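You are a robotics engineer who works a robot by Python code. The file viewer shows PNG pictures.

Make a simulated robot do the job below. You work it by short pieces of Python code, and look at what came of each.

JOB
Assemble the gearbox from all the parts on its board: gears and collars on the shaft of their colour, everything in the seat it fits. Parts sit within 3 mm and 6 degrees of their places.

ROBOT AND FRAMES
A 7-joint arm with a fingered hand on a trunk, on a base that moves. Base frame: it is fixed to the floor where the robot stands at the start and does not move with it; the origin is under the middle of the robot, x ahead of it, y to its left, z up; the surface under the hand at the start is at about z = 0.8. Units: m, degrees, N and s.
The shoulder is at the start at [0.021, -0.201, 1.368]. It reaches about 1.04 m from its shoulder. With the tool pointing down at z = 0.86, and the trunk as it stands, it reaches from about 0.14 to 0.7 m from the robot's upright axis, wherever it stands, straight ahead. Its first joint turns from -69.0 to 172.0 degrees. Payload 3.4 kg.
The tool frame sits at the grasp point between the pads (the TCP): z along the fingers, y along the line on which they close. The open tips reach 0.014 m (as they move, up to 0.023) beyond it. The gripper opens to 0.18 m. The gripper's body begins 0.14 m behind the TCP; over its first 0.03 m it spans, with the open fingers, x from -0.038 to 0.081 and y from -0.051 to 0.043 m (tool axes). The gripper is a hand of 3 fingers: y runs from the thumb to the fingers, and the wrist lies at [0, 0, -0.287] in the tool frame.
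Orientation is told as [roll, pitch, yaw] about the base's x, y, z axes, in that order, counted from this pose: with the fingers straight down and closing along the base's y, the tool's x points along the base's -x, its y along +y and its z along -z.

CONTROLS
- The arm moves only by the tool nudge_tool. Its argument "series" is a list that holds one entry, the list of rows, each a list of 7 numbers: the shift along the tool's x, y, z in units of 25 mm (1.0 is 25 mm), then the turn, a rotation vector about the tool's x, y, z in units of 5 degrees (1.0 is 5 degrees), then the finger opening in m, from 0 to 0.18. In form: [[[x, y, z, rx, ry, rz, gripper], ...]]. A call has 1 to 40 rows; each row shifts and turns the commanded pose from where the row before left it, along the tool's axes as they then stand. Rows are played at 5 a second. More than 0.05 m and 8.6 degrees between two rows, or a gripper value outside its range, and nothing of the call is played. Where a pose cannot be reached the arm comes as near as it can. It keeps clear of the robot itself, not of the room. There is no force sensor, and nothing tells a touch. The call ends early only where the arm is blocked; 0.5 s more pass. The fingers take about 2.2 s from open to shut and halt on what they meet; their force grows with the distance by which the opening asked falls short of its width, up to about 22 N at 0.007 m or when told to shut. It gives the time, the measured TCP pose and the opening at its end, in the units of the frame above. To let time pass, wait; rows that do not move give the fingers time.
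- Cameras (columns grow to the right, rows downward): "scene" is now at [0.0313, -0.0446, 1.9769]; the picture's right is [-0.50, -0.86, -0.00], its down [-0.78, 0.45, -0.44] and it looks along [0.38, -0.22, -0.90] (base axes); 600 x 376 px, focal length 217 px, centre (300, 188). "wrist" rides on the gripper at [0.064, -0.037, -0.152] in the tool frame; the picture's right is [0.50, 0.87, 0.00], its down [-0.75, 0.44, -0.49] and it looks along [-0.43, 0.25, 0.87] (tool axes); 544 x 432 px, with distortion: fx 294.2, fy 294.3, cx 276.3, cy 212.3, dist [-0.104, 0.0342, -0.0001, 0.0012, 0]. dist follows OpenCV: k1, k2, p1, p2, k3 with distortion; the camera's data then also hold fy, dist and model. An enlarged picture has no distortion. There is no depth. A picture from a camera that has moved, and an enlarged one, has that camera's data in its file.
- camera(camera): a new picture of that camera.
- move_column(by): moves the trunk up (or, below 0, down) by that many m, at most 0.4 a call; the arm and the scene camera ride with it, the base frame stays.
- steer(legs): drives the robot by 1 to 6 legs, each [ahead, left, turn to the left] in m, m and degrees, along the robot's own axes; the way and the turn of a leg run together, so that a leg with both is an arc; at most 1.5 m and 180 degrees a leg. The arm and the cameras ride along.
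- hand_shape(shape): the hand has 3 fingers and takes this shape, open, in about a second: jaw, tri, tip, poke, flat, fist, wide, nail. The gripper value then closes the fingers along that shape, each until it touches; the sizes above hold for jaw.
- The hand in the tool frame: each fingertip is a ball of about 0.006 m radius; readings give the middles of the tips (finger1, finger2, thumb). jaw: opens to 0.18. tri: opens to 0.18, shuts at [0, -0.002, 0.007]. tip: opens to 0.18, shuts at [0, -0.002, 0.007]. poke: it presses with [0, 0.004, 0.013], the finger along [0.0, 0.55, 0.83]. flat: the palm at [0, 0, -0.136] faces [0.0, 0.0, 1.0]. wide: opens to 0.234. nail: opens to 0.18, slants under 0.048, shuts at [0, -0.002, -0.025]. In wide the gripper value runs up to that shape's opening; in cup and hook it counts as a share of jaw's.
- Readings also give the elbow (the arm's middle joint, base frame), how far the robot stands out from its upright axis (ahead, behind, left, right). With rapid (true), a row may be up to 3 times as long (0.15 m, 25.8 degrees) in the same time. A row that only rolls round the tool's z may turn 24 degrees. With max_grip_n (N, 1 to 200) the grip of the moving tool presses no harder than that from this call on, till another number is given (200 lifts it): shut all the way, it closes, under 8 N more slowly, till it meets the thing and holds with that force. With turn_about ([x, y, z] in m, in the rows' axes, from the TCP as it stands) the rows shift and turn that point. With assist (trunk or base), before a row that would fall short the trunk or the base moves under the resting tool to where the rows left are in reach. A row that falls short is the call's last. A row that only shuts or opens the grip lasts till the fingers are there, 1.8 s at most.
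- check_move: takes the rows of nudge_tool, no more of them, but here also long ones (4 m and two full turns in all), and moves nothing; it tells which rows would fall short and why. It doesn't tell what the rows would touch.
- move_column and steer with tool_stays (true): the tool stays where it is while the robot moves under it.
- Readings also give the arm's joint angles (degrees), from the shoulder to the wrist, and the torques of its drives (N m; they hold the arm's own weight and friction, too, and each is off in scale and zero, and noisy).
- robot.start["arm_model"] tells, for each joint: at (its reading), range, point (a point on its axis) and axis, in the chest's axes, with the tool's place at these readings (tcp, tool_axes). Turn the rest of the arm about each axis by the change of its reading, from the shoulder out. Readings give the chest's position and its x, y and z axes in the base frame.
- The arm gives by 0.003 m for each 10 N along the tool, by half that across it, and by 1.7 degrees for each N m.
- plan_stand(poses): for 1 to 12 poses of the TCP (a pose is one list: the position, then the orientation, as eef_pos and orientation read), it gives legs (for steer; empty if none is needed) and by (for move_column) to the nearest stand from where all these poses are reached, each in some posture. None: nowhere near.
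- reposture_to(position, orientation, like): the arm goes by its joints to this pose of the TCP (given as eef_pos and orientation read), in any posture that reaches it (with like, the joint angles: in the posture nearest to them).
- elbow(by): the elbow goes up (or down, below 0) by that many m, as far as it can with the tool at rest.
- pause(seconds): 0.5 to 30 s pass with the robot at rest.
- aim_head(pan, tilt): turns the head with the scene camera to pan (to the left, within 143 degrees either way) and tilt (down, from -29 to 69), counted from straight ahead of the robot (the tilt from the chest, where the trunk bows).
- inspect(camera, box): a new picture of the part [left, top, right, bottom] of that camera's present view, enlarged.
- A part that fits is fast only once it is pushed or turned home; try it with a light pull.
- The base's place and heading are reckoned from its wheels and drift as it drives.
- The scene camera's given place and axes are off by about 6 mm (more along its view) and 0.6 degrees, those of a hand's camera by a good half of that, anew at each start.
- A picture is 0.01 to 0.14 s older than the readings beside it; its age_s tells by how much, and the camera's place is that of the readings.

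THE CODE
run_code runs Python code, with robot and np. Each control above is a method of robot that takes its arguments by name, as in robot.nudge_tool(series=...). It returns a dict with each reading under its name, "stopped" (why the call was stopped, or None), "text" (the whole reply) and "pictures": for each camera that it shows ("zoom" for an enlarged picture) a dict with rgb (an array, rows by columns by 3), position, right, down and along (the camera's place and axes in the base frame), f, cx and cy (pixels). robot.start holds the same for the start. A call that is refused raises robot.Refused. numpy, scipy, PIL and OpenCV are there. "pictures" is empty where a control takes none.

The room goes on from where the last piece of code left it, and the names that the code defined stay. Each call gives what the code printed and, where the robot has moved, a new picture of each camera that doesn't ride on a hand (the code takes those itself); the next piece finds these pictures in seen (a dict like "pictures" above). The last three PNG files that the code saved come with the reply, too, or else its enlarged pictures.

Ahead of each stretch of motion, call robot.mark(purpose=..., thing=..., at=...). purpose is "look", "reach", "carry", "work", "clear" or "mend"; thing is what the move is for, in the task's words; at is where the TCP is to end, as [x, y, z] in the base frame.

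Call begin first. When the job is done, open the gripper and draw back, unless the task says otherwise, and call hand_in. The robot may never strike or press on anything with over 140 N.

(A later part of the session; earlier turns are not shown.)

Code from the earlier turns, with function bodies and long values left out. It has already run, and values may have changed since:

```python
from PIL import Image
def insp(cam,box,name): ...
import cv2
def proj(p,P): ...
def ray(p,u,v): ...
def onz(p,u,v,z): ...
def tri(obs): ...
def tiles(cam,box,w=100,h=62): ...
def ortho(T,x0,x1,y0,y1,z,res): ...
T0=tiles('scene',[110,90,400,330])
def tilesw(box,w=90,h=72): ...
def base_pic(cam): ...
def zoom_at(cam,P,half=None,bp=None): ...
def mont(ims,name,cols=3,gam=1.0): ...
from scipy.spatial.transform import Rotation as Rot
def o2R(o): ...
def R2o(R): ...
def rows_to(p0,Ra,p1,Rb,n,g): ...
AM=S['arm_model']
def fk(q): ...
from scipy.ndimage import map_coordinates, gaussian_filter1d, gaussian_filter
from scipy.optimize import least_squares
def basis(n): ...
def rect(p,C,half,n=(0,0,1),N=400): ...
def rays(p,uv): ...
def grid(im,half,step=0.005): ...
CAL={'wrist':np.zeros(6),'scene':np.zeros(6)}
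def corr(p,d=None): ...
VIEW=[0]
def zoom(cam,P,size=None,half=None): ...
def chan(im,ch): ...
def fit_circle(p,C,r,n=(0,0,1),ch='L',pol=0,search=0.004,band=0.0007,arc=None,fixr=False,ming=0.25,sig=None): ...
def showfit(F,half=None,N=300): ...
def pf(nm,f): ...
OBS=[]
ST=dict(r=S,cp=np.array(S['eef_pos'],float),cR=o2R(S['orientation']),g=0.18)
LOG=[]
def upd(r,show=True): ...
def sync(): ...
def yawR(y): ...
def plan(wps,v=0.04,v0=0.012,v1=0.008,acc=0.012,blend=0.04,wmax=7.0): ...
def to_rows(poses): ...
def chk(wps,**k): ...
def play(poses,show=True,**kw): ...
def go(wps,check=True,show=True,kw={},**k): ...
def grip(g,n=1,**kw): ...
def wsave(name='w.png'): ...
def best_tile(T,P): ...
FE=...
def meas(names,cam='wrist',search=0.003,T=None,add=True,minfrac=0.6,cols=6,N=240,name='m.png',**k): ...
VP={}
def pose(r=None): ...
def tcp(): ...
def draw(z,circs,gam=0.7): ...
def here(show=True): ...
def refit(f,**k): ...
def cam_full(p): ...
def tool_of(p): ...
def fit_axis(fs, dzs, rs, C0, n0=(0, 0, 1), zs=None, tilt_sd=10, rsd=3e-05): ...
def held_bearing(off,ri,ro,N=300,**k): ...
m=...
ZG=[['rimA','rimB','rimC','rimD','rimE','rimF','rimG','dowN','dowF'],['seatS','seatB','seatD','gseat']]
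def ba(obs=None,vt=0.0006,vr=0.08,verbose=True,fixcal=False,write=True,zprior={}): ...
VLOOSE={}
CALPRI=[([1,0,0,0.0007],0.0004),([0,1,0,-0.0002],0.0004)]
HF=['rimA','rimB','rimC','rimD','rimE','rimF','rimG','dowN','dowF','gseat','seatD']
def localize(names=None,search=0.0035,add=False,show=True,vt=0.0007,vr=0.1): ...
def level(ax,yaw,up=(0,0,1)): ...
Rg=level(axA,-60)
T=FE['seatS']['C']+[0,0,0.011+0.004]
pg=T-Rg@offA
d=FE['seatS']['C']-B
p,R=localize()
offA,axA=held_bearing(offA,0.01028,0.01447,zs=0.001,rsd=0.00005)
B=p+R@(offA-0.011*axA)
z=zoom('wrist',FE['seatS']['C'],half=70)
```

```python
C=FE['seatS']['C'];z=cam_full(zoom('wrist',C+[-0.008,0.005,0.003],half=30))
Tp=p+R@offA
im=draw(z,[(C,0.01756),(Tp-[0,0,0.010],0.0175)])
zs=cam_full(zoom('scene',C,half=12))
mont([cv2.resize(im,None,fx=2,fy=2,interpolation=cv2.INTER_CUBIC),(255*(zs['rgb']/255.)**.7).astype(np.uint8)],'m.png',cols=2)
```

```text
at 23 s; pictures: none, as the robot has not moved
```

View /workdir/runs/start0/m.png

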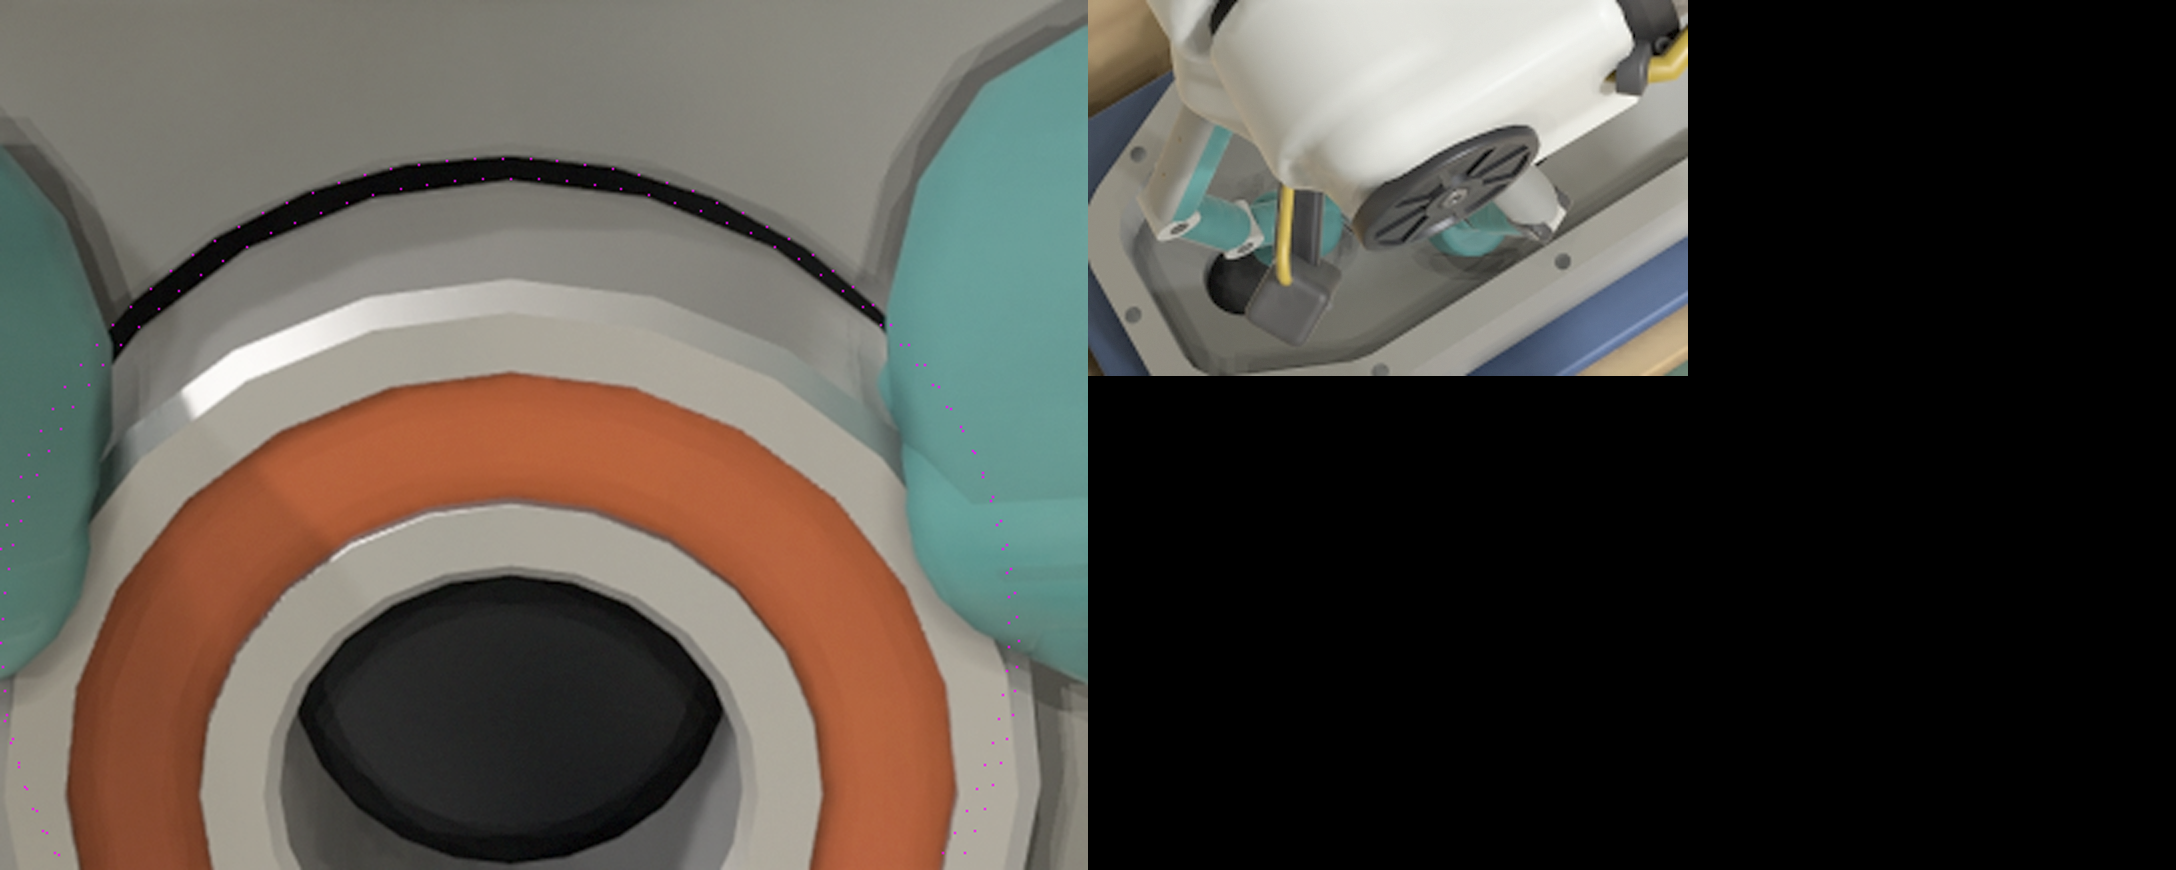

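```python
def rel(ds,g=None,show=True,R=None,**kw):
    p0,R0_=ST['cp'].copy(),ST['cR'].copy();ds=np.atleast_2d(np.array(ds,float))*0.001
    return play([(p0+d,R0_ if R is None else R,ST['g'] if g is None else g) for d in ds],show,**kw)
robot.mark(purpose='work',thing='small bearing',at=[0.3825,-0.073,0.850])
r=rel([[-0.3,-0.1,0.7],[-0.7,-0.2,0.7]])
p,R=localize();offA,axA=held_bearing(offA,0.01028,0.01447,zs=0.001,rsd=0.00005)
B=p+R@(offA-0.011*axA);print('bottom - seat',np.round((B-FE['seatS']['C'])*1000,2),'axis',np.round(np.degrees(R@axA)[:2],2))
z=zoom('wrist',FE['seatS']['C'],half=45);mont([z],'m.png',cols=1,gam=0.7)
```

```text
t 24.1 pos [0.3813, -0.073, 0.8524] ori [0.1, -0.2, -60.1] w 0.0328 stopped None
  cmd-meas mm [ 0.9 -0.1  0.9] tips [[0.019, 0.0113, 0.0054], [-0.0167, 0.0106, 0.0057], [-0.0004, -0.0199, 0.0063]] q [61.7, 40.5, -92.5, 131.6, 59.2, -89.3, 61.9] elbow [0.2961, -0.4245, 1.1617] tq [15.27, 3.31, 6.03, 4.35, 0.15, 0.06, -0.07]
loc {'rimA': 0.2, 'rimC': 0.1, 'rimD': 0.2, 'rimE': 0.3, 'rimF': 0.1, 'dowF': 0.1, 'gseat': 0.3} dv [0.9 0.2 0.1] [-0.07  0.06  0.  ] 
 tcp [382.75 -72.97 852.66] [  0.13  -0.16 -60.05]
i [382.91 -71.26 848.69] r 10.27 rms 0.037 frac 1.0
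o [382.87 -71.22 848.69] r 14.45 rms 0.051 frac 1.0
in hand mm [1.48 0.95 3.86] axis deg [-0.32  0.25] r [10.28 14.47] rms 0.047
bottom - seat [0.26 0.13 0.16] axis [ 0.19 -0.08]
at 24 s; pictures: scene, h.png, m.png
```

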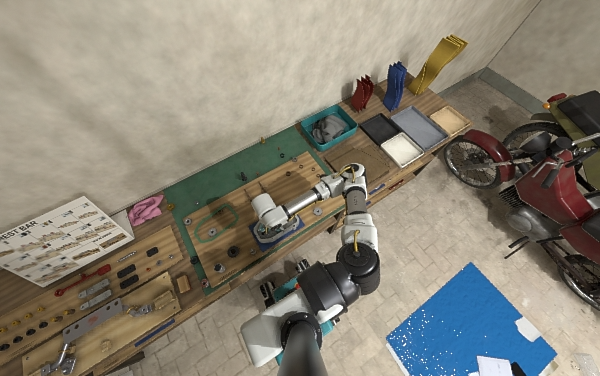

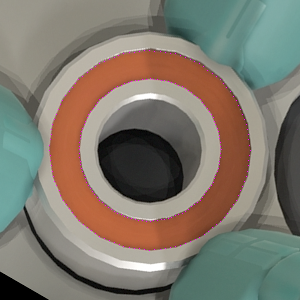

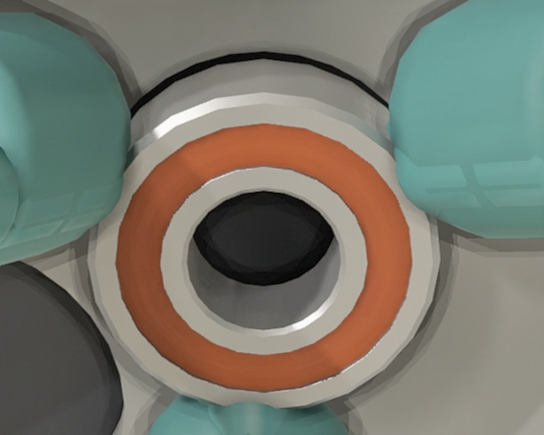

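```python
r=robot.camera(camera='wrist');print(r.keys(),r['text'])
def jac(r):
    q=r['joint angles'];R=np.eye(3);t=np.zeros(3);ax=[];ps=[]
    for a,p_,q0,qq in zip(AM['axis'],AM['point'],AM['at'],q):
        a=np.array(a);a=a/np.linalg.norm(a);p_=np.array(p_);ps.append(R@p_+t);ax.append(R@a)
        Ri=Rot.from_rotvec(a*np.radians(qq-q0)).as_matrix();t=R@(p_-Ri@p_)+t;R=R@Ri
    e=R@np.array(AM['tcp'])+t;Cx=np.array(r['chest axes']).T
    return Cx@np.array([np.cross(a,e-p_) for a,p_ in zip(ax,ps)]).T
TS=np.array([0.6,0.6,0.5,0.5,0.1,0.1,0.1])
def force(r,r0):
    J=jac(r);d=np.array(r['joint torques'])-np.array(r0['joint torques'])
    F=np.linalg.lstsq(-J.T/TS[:,None],d/TS,rcond=None)[0];return np.round(F,1)
print(force(LOG[-2],LOG[-3]),force(LOG[-1],LOG[-3]))
ims=[]
p,R=pose()
for f in ST['r']['fingertips']:
    f=np.array(f);ims.append(zoom('wrist',p+R@(f*[1.5,1.5,1]),half=48))
mont(ims,'m2.png',cols=3,gam=0.7)
```

```text
dict_keys(['stopped', 'text', 'taken', 'pictures']) taken
[ 0.9 -0.4  6.9] [1.5 0.3 4.6]
at 24 s; pictures: m2.png
```

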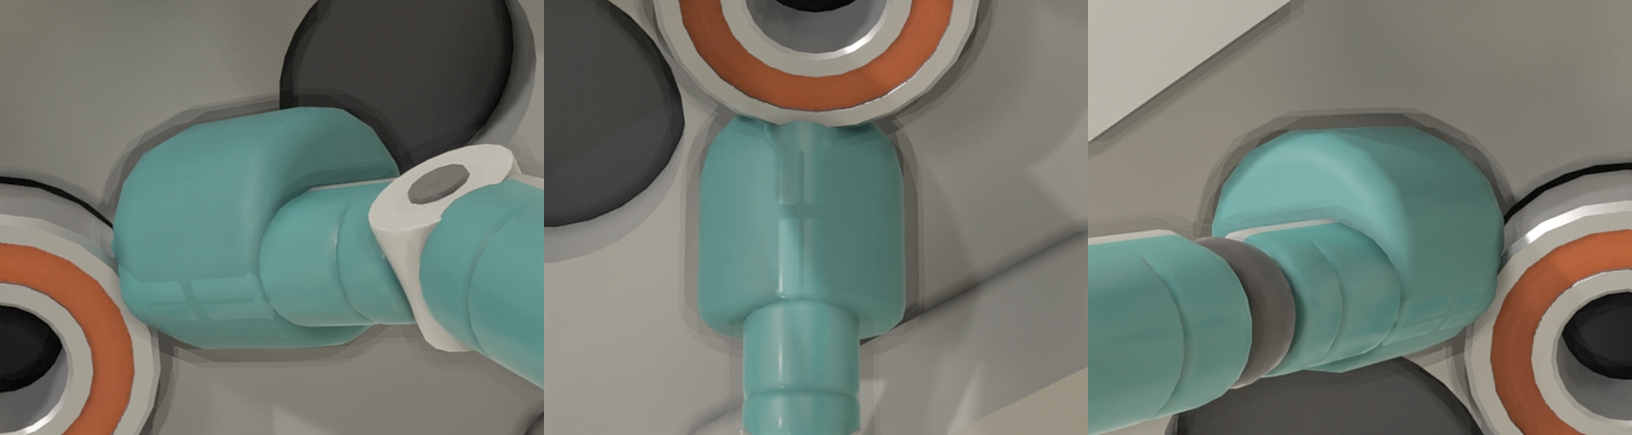

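View /workdir/runs/start0/m2.png

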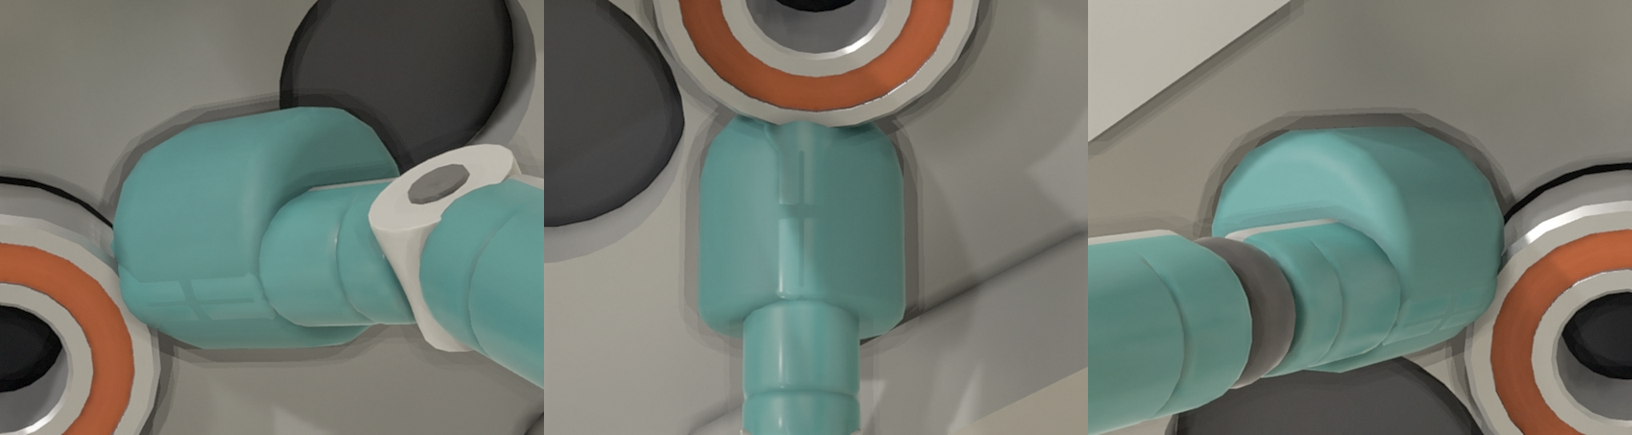

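```python
r=rel([[0.3,0.05,2.0]])
p,R=localize();offA,axA=held_bearing(offA,0.01028,0.01447,zs=0.001,rsd=0.00005)
B=p+R@(offA-0.011*axA);print('bottom - seat',np.round((B-FE['seatS']['C'])*1000,2),'axis',np.round(np.degrees(R@axA)[:2],2))
print(force(LOG[-1],LOG[-4]))
```

```text
t 25.0 pos [0.3805, -0.074, 0.8535] ori [-0.2, -0.2, -59.9] w 0.0328 stopped None
  cmd-meas mm [2.6 1.1 1.2] tips [[0.019, 0.0113, 0.0054], [-0.0167, 0.0106, 0.0057], [-0.0004, -0.0199, 0.0063]] q [61.7, 40.4, -92.5, 131.6, 59.4, -89.4, 62.0] elbow [0.2961, -0.4245, 1.1617] tq [17.87, 2.27, 7.9, 4.15, -0.22, 0.02, -0.04]
loc {'rimA': 0.2, 'rimC': 0.1, 'rimD': 0.3, 'rimE': 0.3, 'rimF': 0.1, 'dowF': 0.1, 'gseat': 0.3} dv [ 0.2 -0.1  1.1] [-0.16  0.04  0.06] 
 tcp [381.95 -72.95 852.86] [ -0.16  -0.13 -60.05]
i [381.71 -71.03 849.77] r 10.21 rms 0.035 frac 1.0
o [381.67 -71.   849.77] r 14.37 rms 0.05 frac 1.0
in hand mm [1.55 0.91 3.73] axis deg [-0.32  0.36] r [10.27 14.45] rms 0.046
bottom - seat [-0.7   0.15  0.49] axis [0.55 0.09]
[ 1.1  0.4 -0.1]
at 25 s; pictures: scene, h.png
```

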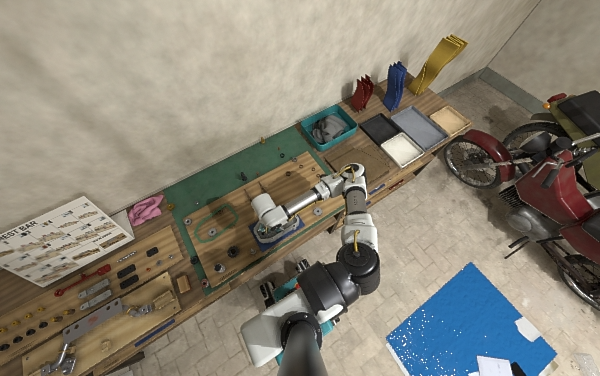

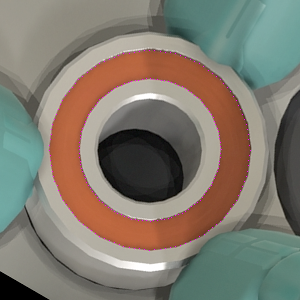

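```python
r=rel([[0.7,-0.15,-0.2]])
def stA():
    global offA,axA,B,p,R
    p,R=localize();offA,axA=held_bearing(offA,0.01028,0.01447,zs=0.001,rsd=0.00005)
    B=p+R@(offA-0.011*axA);print('bottom - seat',np.round((B-FE['seatS']['C'])*1000,2),'axis',np.round(np.degrees(R@axA)[:2],2))
stA()
```

```text
t 25.9 pos [0.3805, -0.074, 0.8535] ori [-0.2, -0.2, -59.9] w 0.0328 stopped None
  cmd-meas mm [ 2.1  0.9 -0.8] tips [[0.019, 0.0113, 0.0054], [-0.0167, 0.0106, 0.0057], [-0.0004, -0.0199, 0.0063]] q [61.7, 40.4, -92.5, 131.6, 59.4, -89.5, 62.0] elbow [0.2961, -0.4245, 1.1617] tq [17.91, 2.62, 7.89, 4.6, -0.34, 0.12, -0.05]
loc {'rimA': 0.2, 'rimC': 0.2, 'rimD': 0.3, 'rimE': 0.4, 'rimF': 0.2, 'dowF': 0.1, 'gseat': 0.2} dv [ 0.1 -0.2  1.1] [-0.16  0.07  0.07] 
 tcp [381.91 -72.95 852.86] [ -0.15  -0.12 -60.04]
i [381.58 -70.98 849.99] r 10.2 rms 0.035 frac 1.0
o [381.53 -70.95 849.99] r 14.35 rms 0.049 frac 1.0
in hand mm [1.56 0.9  3.69] axis deg [-0.32  0.38] r [10.27 14.45] rms 0.046
bottom - seat [-0.76  0.16  0.52] axis [0.56 0.09]
at 26 s; pictures: scene, h.png
```

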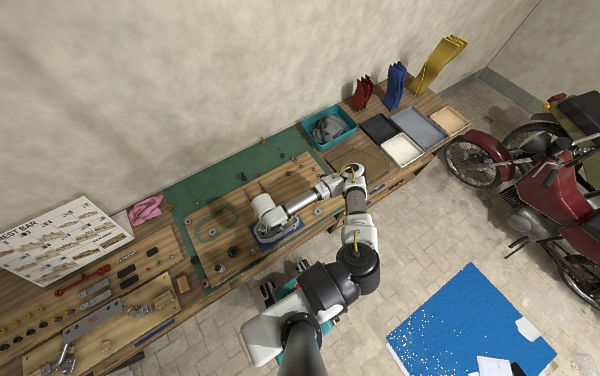

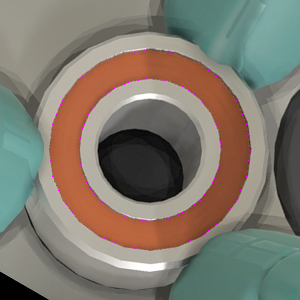

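```python
r=rel([[1.0,-0.2,-0.1]]);stA()
```

```text
t 26.8 pos [0.3831, -0.0739, 0.8537] ori [-0.2, -0.2, -59.9] w 0.0327 stopped None
  cmd-meas mm [-0.2  0.8 -0.9] tips [[0.019, 0.0113, 0.0054], [-0.0167, 0.0106, 0.0057], [-0.0004, -0.0199, 0.0063]] q [61.7, 40.3, -92.4, 131.4, 59.6, -89.4, 61.8] elbow [0.2961, -0.4245, 1.1617] tq [18.36, 2.09, 8.04, 4.31, -0.56, 0.02, -0.07]
loc {'rimA': 0.2, 'rimC': 0.3, 'rimD': 0.2, 'rimE': 0.2, 'rimF': 0.2, 'dowF': 0.2, 'gseat': 0.3} dv [ 1.2 -0.1  2.3] [-0.01  0.08 -0.02] 
 tcp [383.3  -73.03 852.89] [ -0.16  -0.12 -60.06]
i [382.43 -70.76 851.22] r 10.11 rms 0.032 frac 1.0
o [382.39 -70.73 851.22] r 14.23 rms 0.053 frac 1.0
in hand mm [1.68 0.82 3.47] axis deg [-0.34  0.38] r [10.25 14.43] rms 0.047
bottom - seat [0.5  0.14 0.77] axis [0.57 0.08]
at 27 s; pictures: scene, h.png
```

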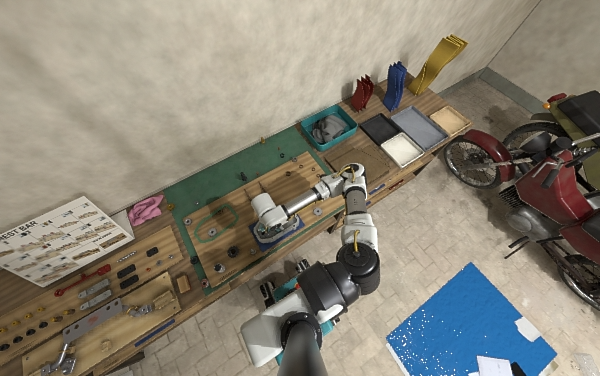

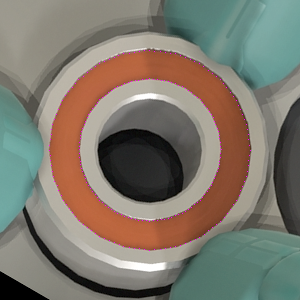

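```python
r=rel([[0,0,0],[0,0,0],[0,0,5],[0,0,14]],g=0.046)
def seat_bearing(name,ri,ro,h,zs=0.003):
    p,R=localize();C=FE[name]['C']+[0,0,h];z=cam_full(zoom('wrist',C,size=0.03))
    f1=fit_circle(z,C,ri,ch='RB',pol=1,search=0.005);f2=fit_circle(z,f1['C'],ro*f1['r']/ri,ch='RB',pol=-1,search=0)
    C2,n,rs,e=fit_axis([f1,f2],[0,0],[ri,ro],C,zs=zs,rsd=0.00002)
    print('top - seat',np.round((C2-FE[name]['C'])*1000,2),'axis',np.round(np.degrees(n[:2]),2),'rms',round(e,3),f1['frac'],f2['frac'])
    mont([z],'h.png',cols=1,gam=0.7);return C2,n
C2,n2=seat_bearing('seatS',0.01028,0.01447,0.008)
```

```text
t 29.0 pos [0.3827, -0.0732, 0.867] ori [-0.2, -0.2, -59.9] w 0.0453 stopped None
  cmd-meas mm [ 0.6  0.2 -0.1] tips [[0.0252, 0.0148, 0.0071], [-0.0248, 0.0137, 0.0067], [0.0003, -0.03, 0.0083]] q [62.7, 40.6, -91.3, 132.5, 61.3, -90.5, 62.2] elbow [0.2974, -0.4266, 1.17] tq [18.79, 2.4, 8.39, 4.59, -0.33, 0.0, -0.03]
loc {'rimA': 0.2, 'rimC': 0.2, 'rimD': 0.2, 'rimE': 0.1, 'rimF': 0.1, 'dowF': 0.1, 'gseat': 0.2} dv [ 0.4 -0.1  0.6] [-0.09  0.    0.14] 
 tcp [383.47 -73.5  866.3 ] [ -0.12  -0.13 -60.02]
top - seat [ 1.76 -0.45  4.92] axis [15.94 -3.54] rms 0.056 0.4583333333333333 0.375
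at 29 s; pictures: scene, h.png
```

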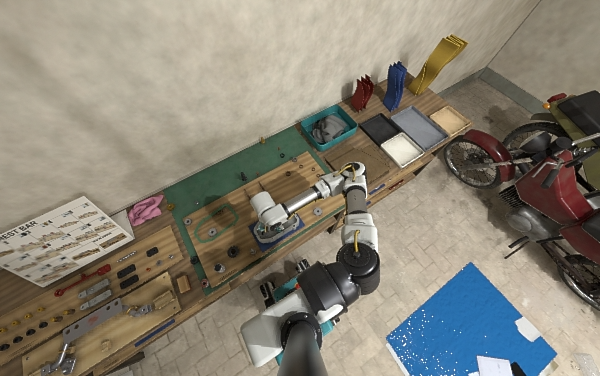

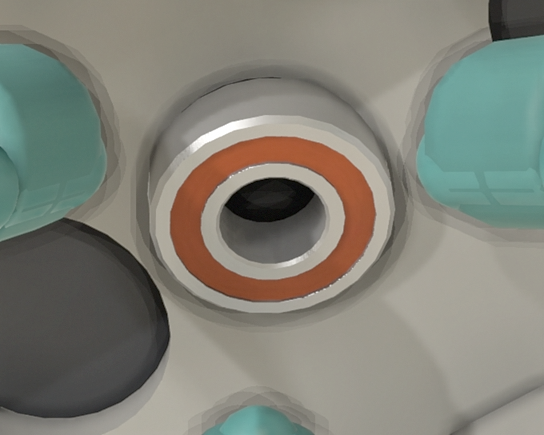

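```python
def fit_bearing(z,C,n,ri,ro,zs=0.003,search=0.004,rsd=0.00002,its=3):
    C0=np.array(C,float)
    for it in range(its):
        f1=fit_circle(z,C,ri,n=n,ch='RB',pol=1,search=search if it==0 else 0.001,band=0.0009);f2=fit_circle(z,f1['C'],ro*f1['r']/ri,n=n,ch='RB',pol=-1,search=0,band=0.0009)
        C,n,rs,e=fit_axis([f1,f2],[0,0],[ri,ro],C0,n,zs=zs,rsd=rsd,tilt_sd=20)
    return C,n,e,f1,f2
z=cam_full(zoom('wrist',C2,size=0.025));C2,n2,e,f1,f2=fit_bearing(z,C2,n2,0.01028,0.01447,zs=0.005)
Cs=FE['seatS']['C'];print(np.round((C2-Cs)*1000,2),np.round(np.degrees(np.arcsin(n2[:2])),2),e,f1['frac'],f2['frac'])
u=n2*[1,1,0];u/=np.linalg.norm(u);t=u-n2*(u@n2);t/=np.linalg.norm(t)
for nm,q_ in dict(hi_bot=C2-0.011*n2-0.0175*t,hi_bot_ch=C2-0.010*n2-0.0175*t,lo_bot=C2-0.011*n2+0.0175*t,lo_top=C2+0.0175*t,hi_top=C2-0.0175*t).items():
    d=q_-Cs;print(nm,'radial',round(np.hypot(*d[:2])*1000,2),'z',round(d[2]*1000,2))
mont([draw(z,[(Cs,0.01756),(C2-0.001*n2,0.0175,n2),(C2-0.010*n2,0.0175,n2)])],'m.png',cols=1)
```

```text
[ 1.42 -0.2   6.75] [14.33 -3.04] 0.06968886854119724 1.0 1.0
hi_bot radial 18.29 z 0.54
hi_bot_ch radial 18.04 z 1.5
lo_bot radial 15.57 z -8.32
lo_top radial 18.36 z 2.32
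hi_top radial 15.51 z 11.18
at 29 s; pictures: m.png
```

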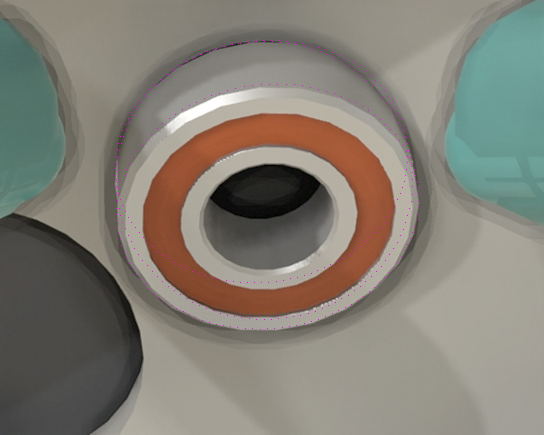

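View /workdir/runs/start0/m.png

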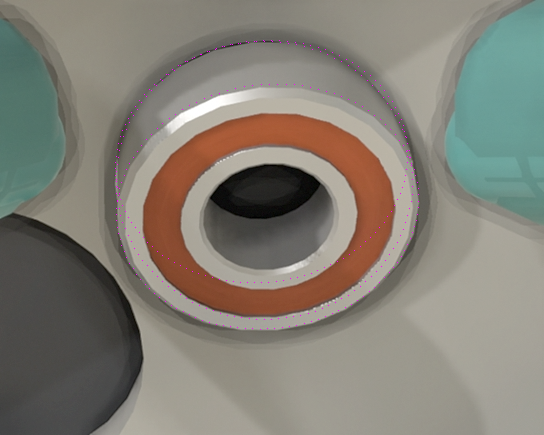

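```python
p,R=localize(show=False);ims=[];FP=[]
for f in ST['r']['fingertips']:
    f=np.array(f);z=cam_full(zoom('wrist',p+R@(f*[1.3,1.3,0]),half=55));FP.append(z);ims.append(z)
zs=cam_full(zoom('scene',p+[0,0,0.02],half=16));FP.append(zs)
zs0=best_tile(T0,[0.34,-0.435,1.14])
mont(ims+[zs,zs0],'m2.png',cols=3,gam=0.7)
```

```text
at 29 s; pictures: m2.png
```

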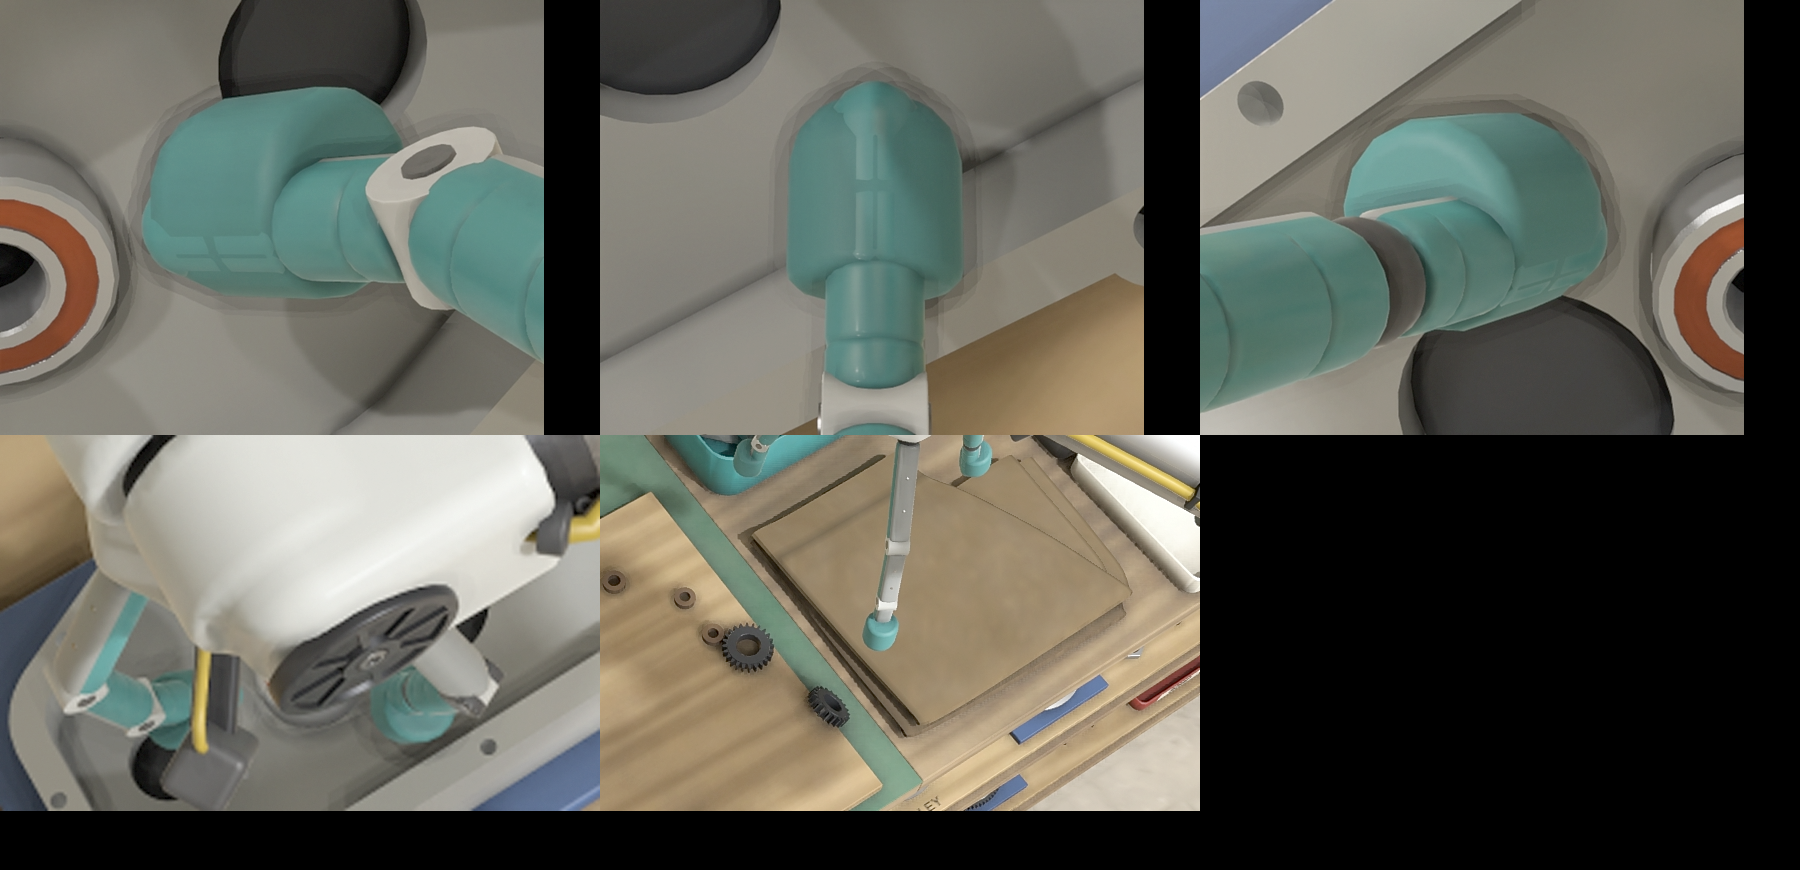

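View /workdir/runs/start0/m2.png

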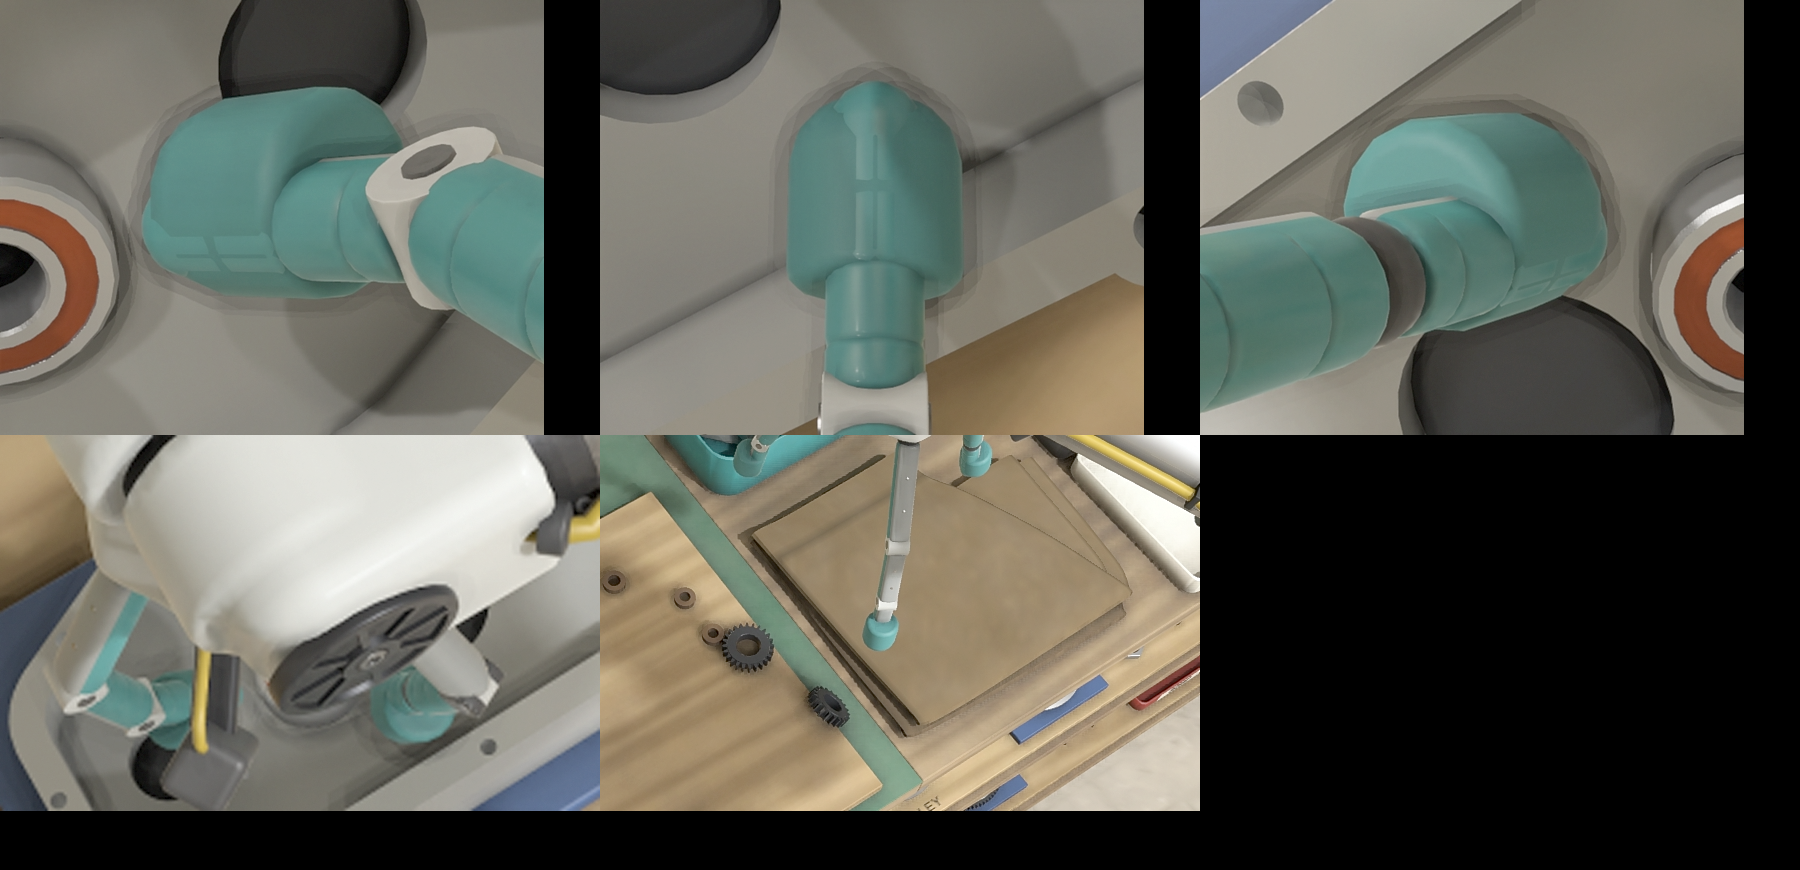

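```python
from scipy.spatial import ConvexHull
SIL=[[(152,200),(158,155),(173,120),(207,101),(260,92),(322,87),(352,90),(378,108),(397,132),(190,277),(225,291),(280,296),(322,297),(352,290)],
[(191,150),(188,200),(187,268),(197,287),(222,298),(330,298),(352,289),(362,272),(362,200),(359,150),(345,124),(320,107),(228,106),(204,123)],
[(146,205),(151,165),(178,130),(215,119),(260,114),(312,114),(352,124),(385,160),(403,203),(400,262),(372,288),(330,309),(265,329)]]
def bulb_local(x):
    th,d,Rr,Rt_,s0,s1,rc,rb=x[:8]
    ph=np.radians(np.arange(0,360,10.));prof=[]
    for a in np.radians(np.linspace(0,90,7)): prof.append((s0-rc+rc*np.cos(a),-rc+rc*np.sin(a)))
    for a in np.radians(np.linspace(0,90,4)): prof.append((s1+rb-rb*np.cos(a),-rb+rb*np.sin(a)))
    P=[]
    for s,dr in prof:
        o=d+(Rr+dr)*np.cos(ph);t=(Rt_+dr)*np.sin(ph)
        P.append(np.stack([-s*np.sin(th)+o*np.cos(th),t,s*np.cos(th)+o*np.sin(th)],1))
    return np.concatenate(P)  # (radial out, tangential, tool z) in mm from the ball centre
def bulb_tool(x,az,rr,zz=7):
    L=bulb_local(x)+[rr,0,zz];a=np.radians(az)
    return np.stack([L[:,0]*np.cos(a)-L[:,1]*np.sin(a),L[:,0]*np.sin(a)+L[:,1]*np.cos(a),L[:,2]],1)*0.001
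def resb(x):
    o=[]
    for z,az,S_ in zip(FP,(30,150,-90),SIL):
        uv=proj(z,p+bulb_tool(x,az,29.)@R.T);E=ConvexHull(uv).equations
        o+=list((np.array(S_)@E[:,:2].T+E[:,2]).max(1))
    return np.array(o)
s=least_squares(resb,[0.7,5,11,11,3,-20,5,2],diff_step=1e-3,x_scale=[.05,1,1,1,1,1,1,1]);BX=s.x
print(np.degrees(BX[0]),np.round(BX[1:],2),np.sqrt((s.fun**2).mean()))
L=bulb_local(BX);k=L[:,2].argmax();print('lowest',L[k],'radial range',L[:,0].min(),L[:,0].max(),'top',L[:,2].min())
ims=[]
for z,azs in zip(FP,([30],[150],[-90],[30,-90])):
    im=z['rgb'].copy()
    for az in azs:
        uv=proj(z,p+bulb_tool(BX,az,29.)@R.T);cv2.polylines(im,[np.round(uv[ConvexHull(uv).vertices]).astype(np.int32)],True,(255,0,0),1)
    ims.append(im)
mont(ims,'m3.png',cols=2,gam=0.7)
```

```text
29.689242754772383 [  7.58  12.23  11.43   6.7  -16.36   7.7   -0.  ] 5.945421618662893
lowest [11.06014705  0.         12.82810801] radial range -4.557046124852511 25.313407243844612 top -16.51553158375891
at 29 s; pictures: m3.png
```

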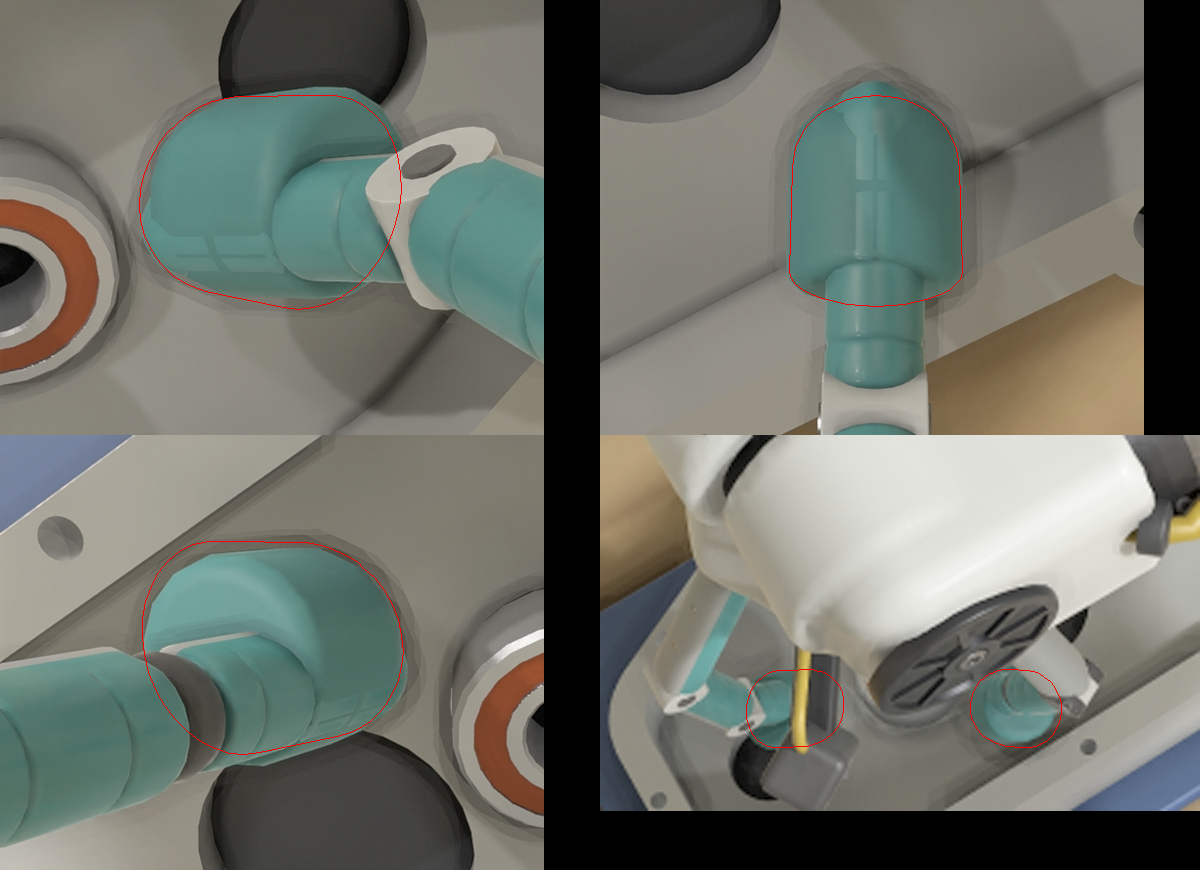

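View /workdir/runs/start0/m3.png

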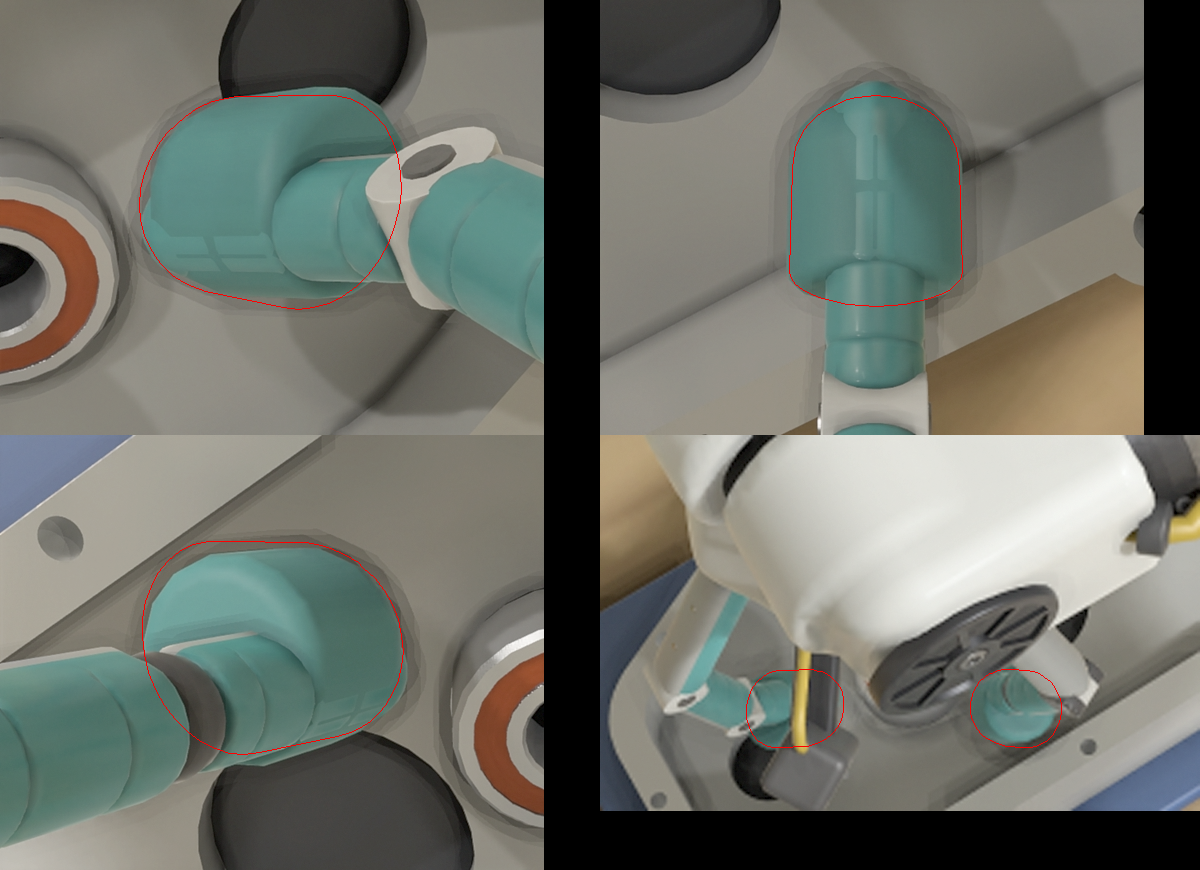

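```python
robot.mark(purpose='mend',thing='small bearing',at=[0.384,-0.0715,0.864])
hx=Cs[:2]+u[:2]*0.002
r=go([([p[0],p[1],0.872],yawR(-70),0.04),([hx[0],hx[1],0.873],yawR(-102),0.0)],wmax=8)
r=grip(0.0)
p,R=localize();wsave();REF=LOG[-1]
```

```text
t 30.9 pos [0.3848, -0.0712, 0.8743] ori [-0.2, -0.1, -101.7] w 0.0 stopped None
  cmd-meas mm [-0.3 -0.6 -1.3] tips [[0.0075, 0.0028, 0.0074], [-0.006, 0.0041, 0.0077], [-0.0002, -0.0049, 0.0086]] q [58.4, 40.0, -85.5, 132.7, 61.0, -94.5, 102.3] elbow [0.2902, -0.4232, 1.1532] tq [17.44, 3.07, 8.36, 4.53, -0.54, 0.15, -0.07]
t 31.8 pos [0.3836, -0.0729, 0.8744] ori [-0.1, -0.2, -101.6] w 0.0 stopped None
  cmd-meas mm [ 0.9  1.1 -1.4] tips [[0.0054, 0.0035, 0.0072], [-0.0038, 0.0036, 0.0078], [0.0, -0.0023, 0.0063]] q [58.4, 40.0, -85.5, 132.7, 61.0, -94.5, 102.2] elbow [0.2902, -0.4232, 1.1532] tq [18.22, 2.91, 8.17, 4.2, -0.45, 0.11, -0.02]
loc {'rimB': 0.6, 'rimC': 0.2, 'rimE': 0.1, 'rimF': 1.0, 'rimG': 0.3, 'gseat': 0.3, 'seatD': 0.3} dv [ 1.  -0.3 -0.1] [-0.02  0.02  0.07] 
 tcp [384.6  -71.33 873.05] [-2.0000e-01  5.0000e-02 -1.0164e+02]
at 32 s; pictures: scene, w.png
```

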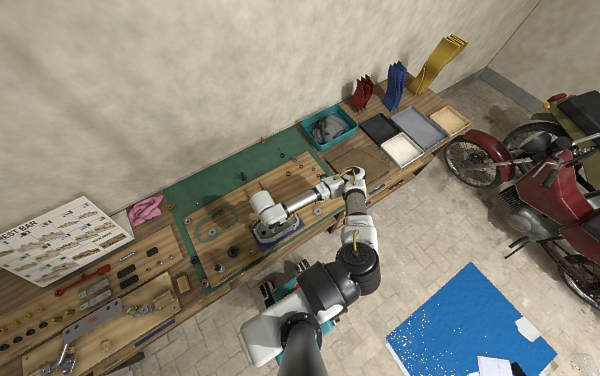

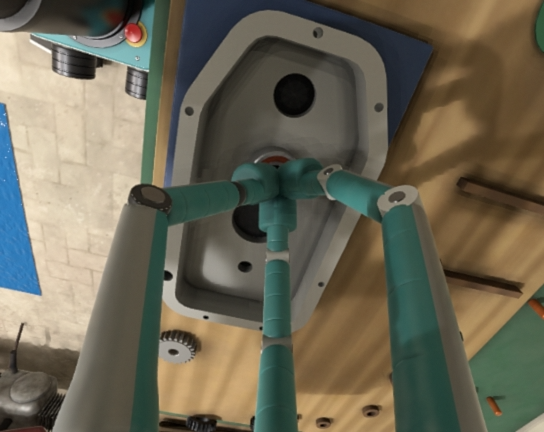

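```python
def peek(C=None,half=36,name='h.png',circs=[]):
    z=cam_full(zoom('wrist',C,half=half));Image.fromarray(cv2.resize(draw(z,circs),None,fx=1.5,fy=1.5,interpolation=cv2.INTER_CUBIC)).save(name);return z
z=peek(Cs+[0,0.008,0.008],name='h0.png')
r=rel([[0,-0.1,-3],[0,-0.2,-6],[0,-0.3,-8.5]]);p,R=localize();print(force(LOG[-1],REF))
z=peek(Cs+[0,0.008,0.008],circs=[(C2,0.01447,n2)])
```

```text
t 32.9 pos [0.3837, -0.0718, 0.8655] ori [-0.1, -0.2, -101.6] w 0.0 stopped None
  cmd-meas mm [ 0.9  0.2 -0.9] tips [[0.0054, 0.0035, 0.0072], [-0.0038, 0.0036, 0.0078], [0.0, -0.0023, 0.0063]] q [57.7, 39.9, -86.0, 132.0, 59.8, -93.9, 101.8] elbow [0.2918, -0.4249, 1.1508] tq [17.51, 3.43, 7.8, 4.58, -0.53, 0.14, -0.11]
loc {'rimB': 0.6, 'rimC': 0.2, 'rimE': 0.2, 'rimF': 1.0, 'rimG': 0.4, 'gseat': 0.2, 'seatD': 0.3} dv [-0.2 -1.5 -0.6] [0.   0.02 0.  ] 
 tcp [384.6  -71.22 864.73] [-1.8000e-01  4.0000e-02 -1.0165e+02]
[-0.3 -0.1  1. ]
at 33 s; pictures: scene, h0.png, h.png
```

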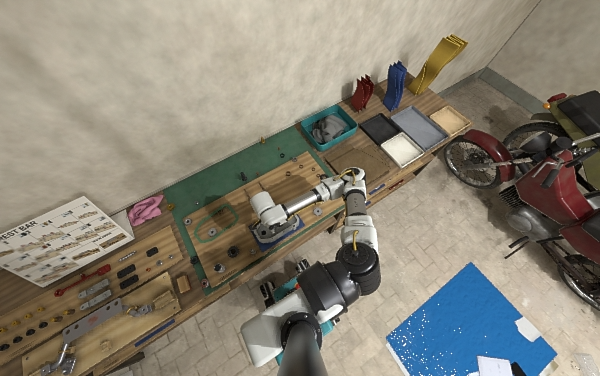

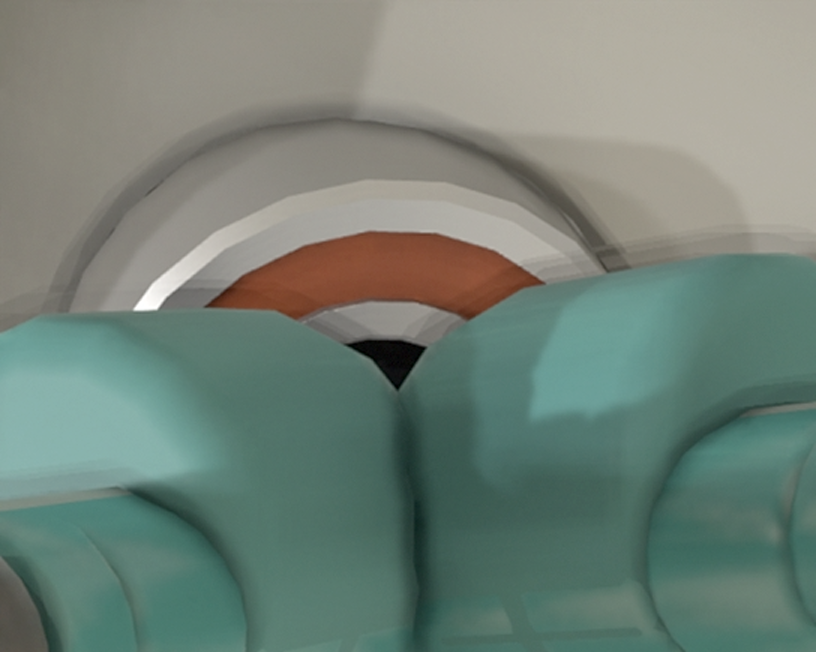

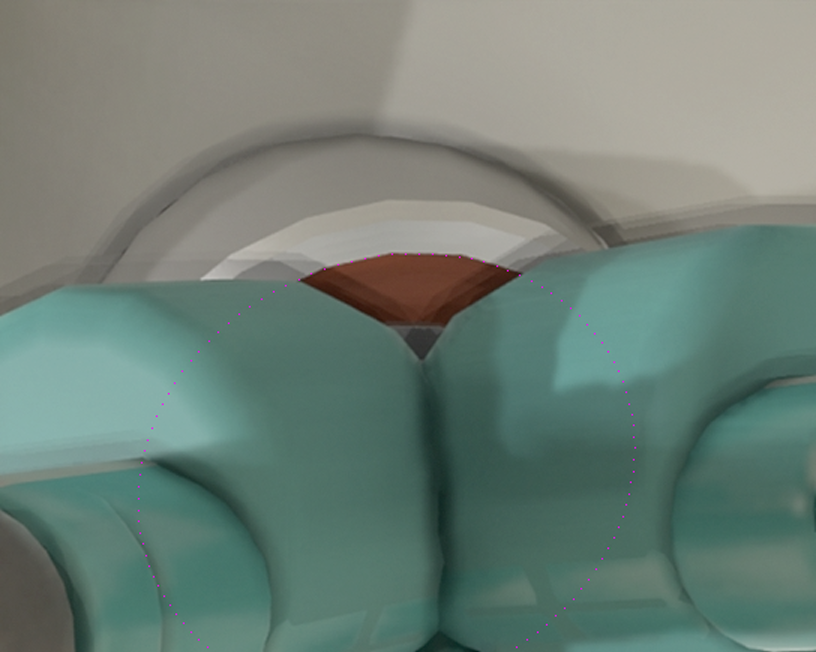

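```python
r=rel([[0,0,-1.5],[0,0,-3]]);p,R=localize();print(force(LOG[-1],REF))
z=peek(Cs+[0,0.008,0.008],circs=[(C2,0.01447,n2)])
```

```text
t 33.7 pos [0.3837, -0.0711, 0.8623] ori [-0.1, -0.2, -101.6] w 0.0 stopped None
  cmd-meas mm [ 0.9 -0.1 -0.6] tips [[0.0054, 0.0035, 0.0072], [-0.0038, 0.0036, 0.0078], [0.0, -0.0023, 0.0063]] q [57.4, 39.9, -86.2, 131.8, 59.5, -93.7, 101.7] elbow [0.2865, -0.4211, 1.1464] tq [17.43, 2.65, 7.98, 4.29, -0.56, 0.16, -0.09]
loc {'rimB': 0.6, 'rimC': 0.2, 'rimE': 0.1, 'rimF': 1.0, 'rimG': 0.4, 'gseat': 0.2, 'seatD': 0.2} dv [ 0.6 -0.3  0.8] [0.05 0.09 0.07] 
 tcp [384.63 -71.45 861.85] [-1.9000e-01  2.0000e-02 -1.0166e+02]
[-0.5 -0.3  1.1]
at 34 s; pictures: scene, h.png
```

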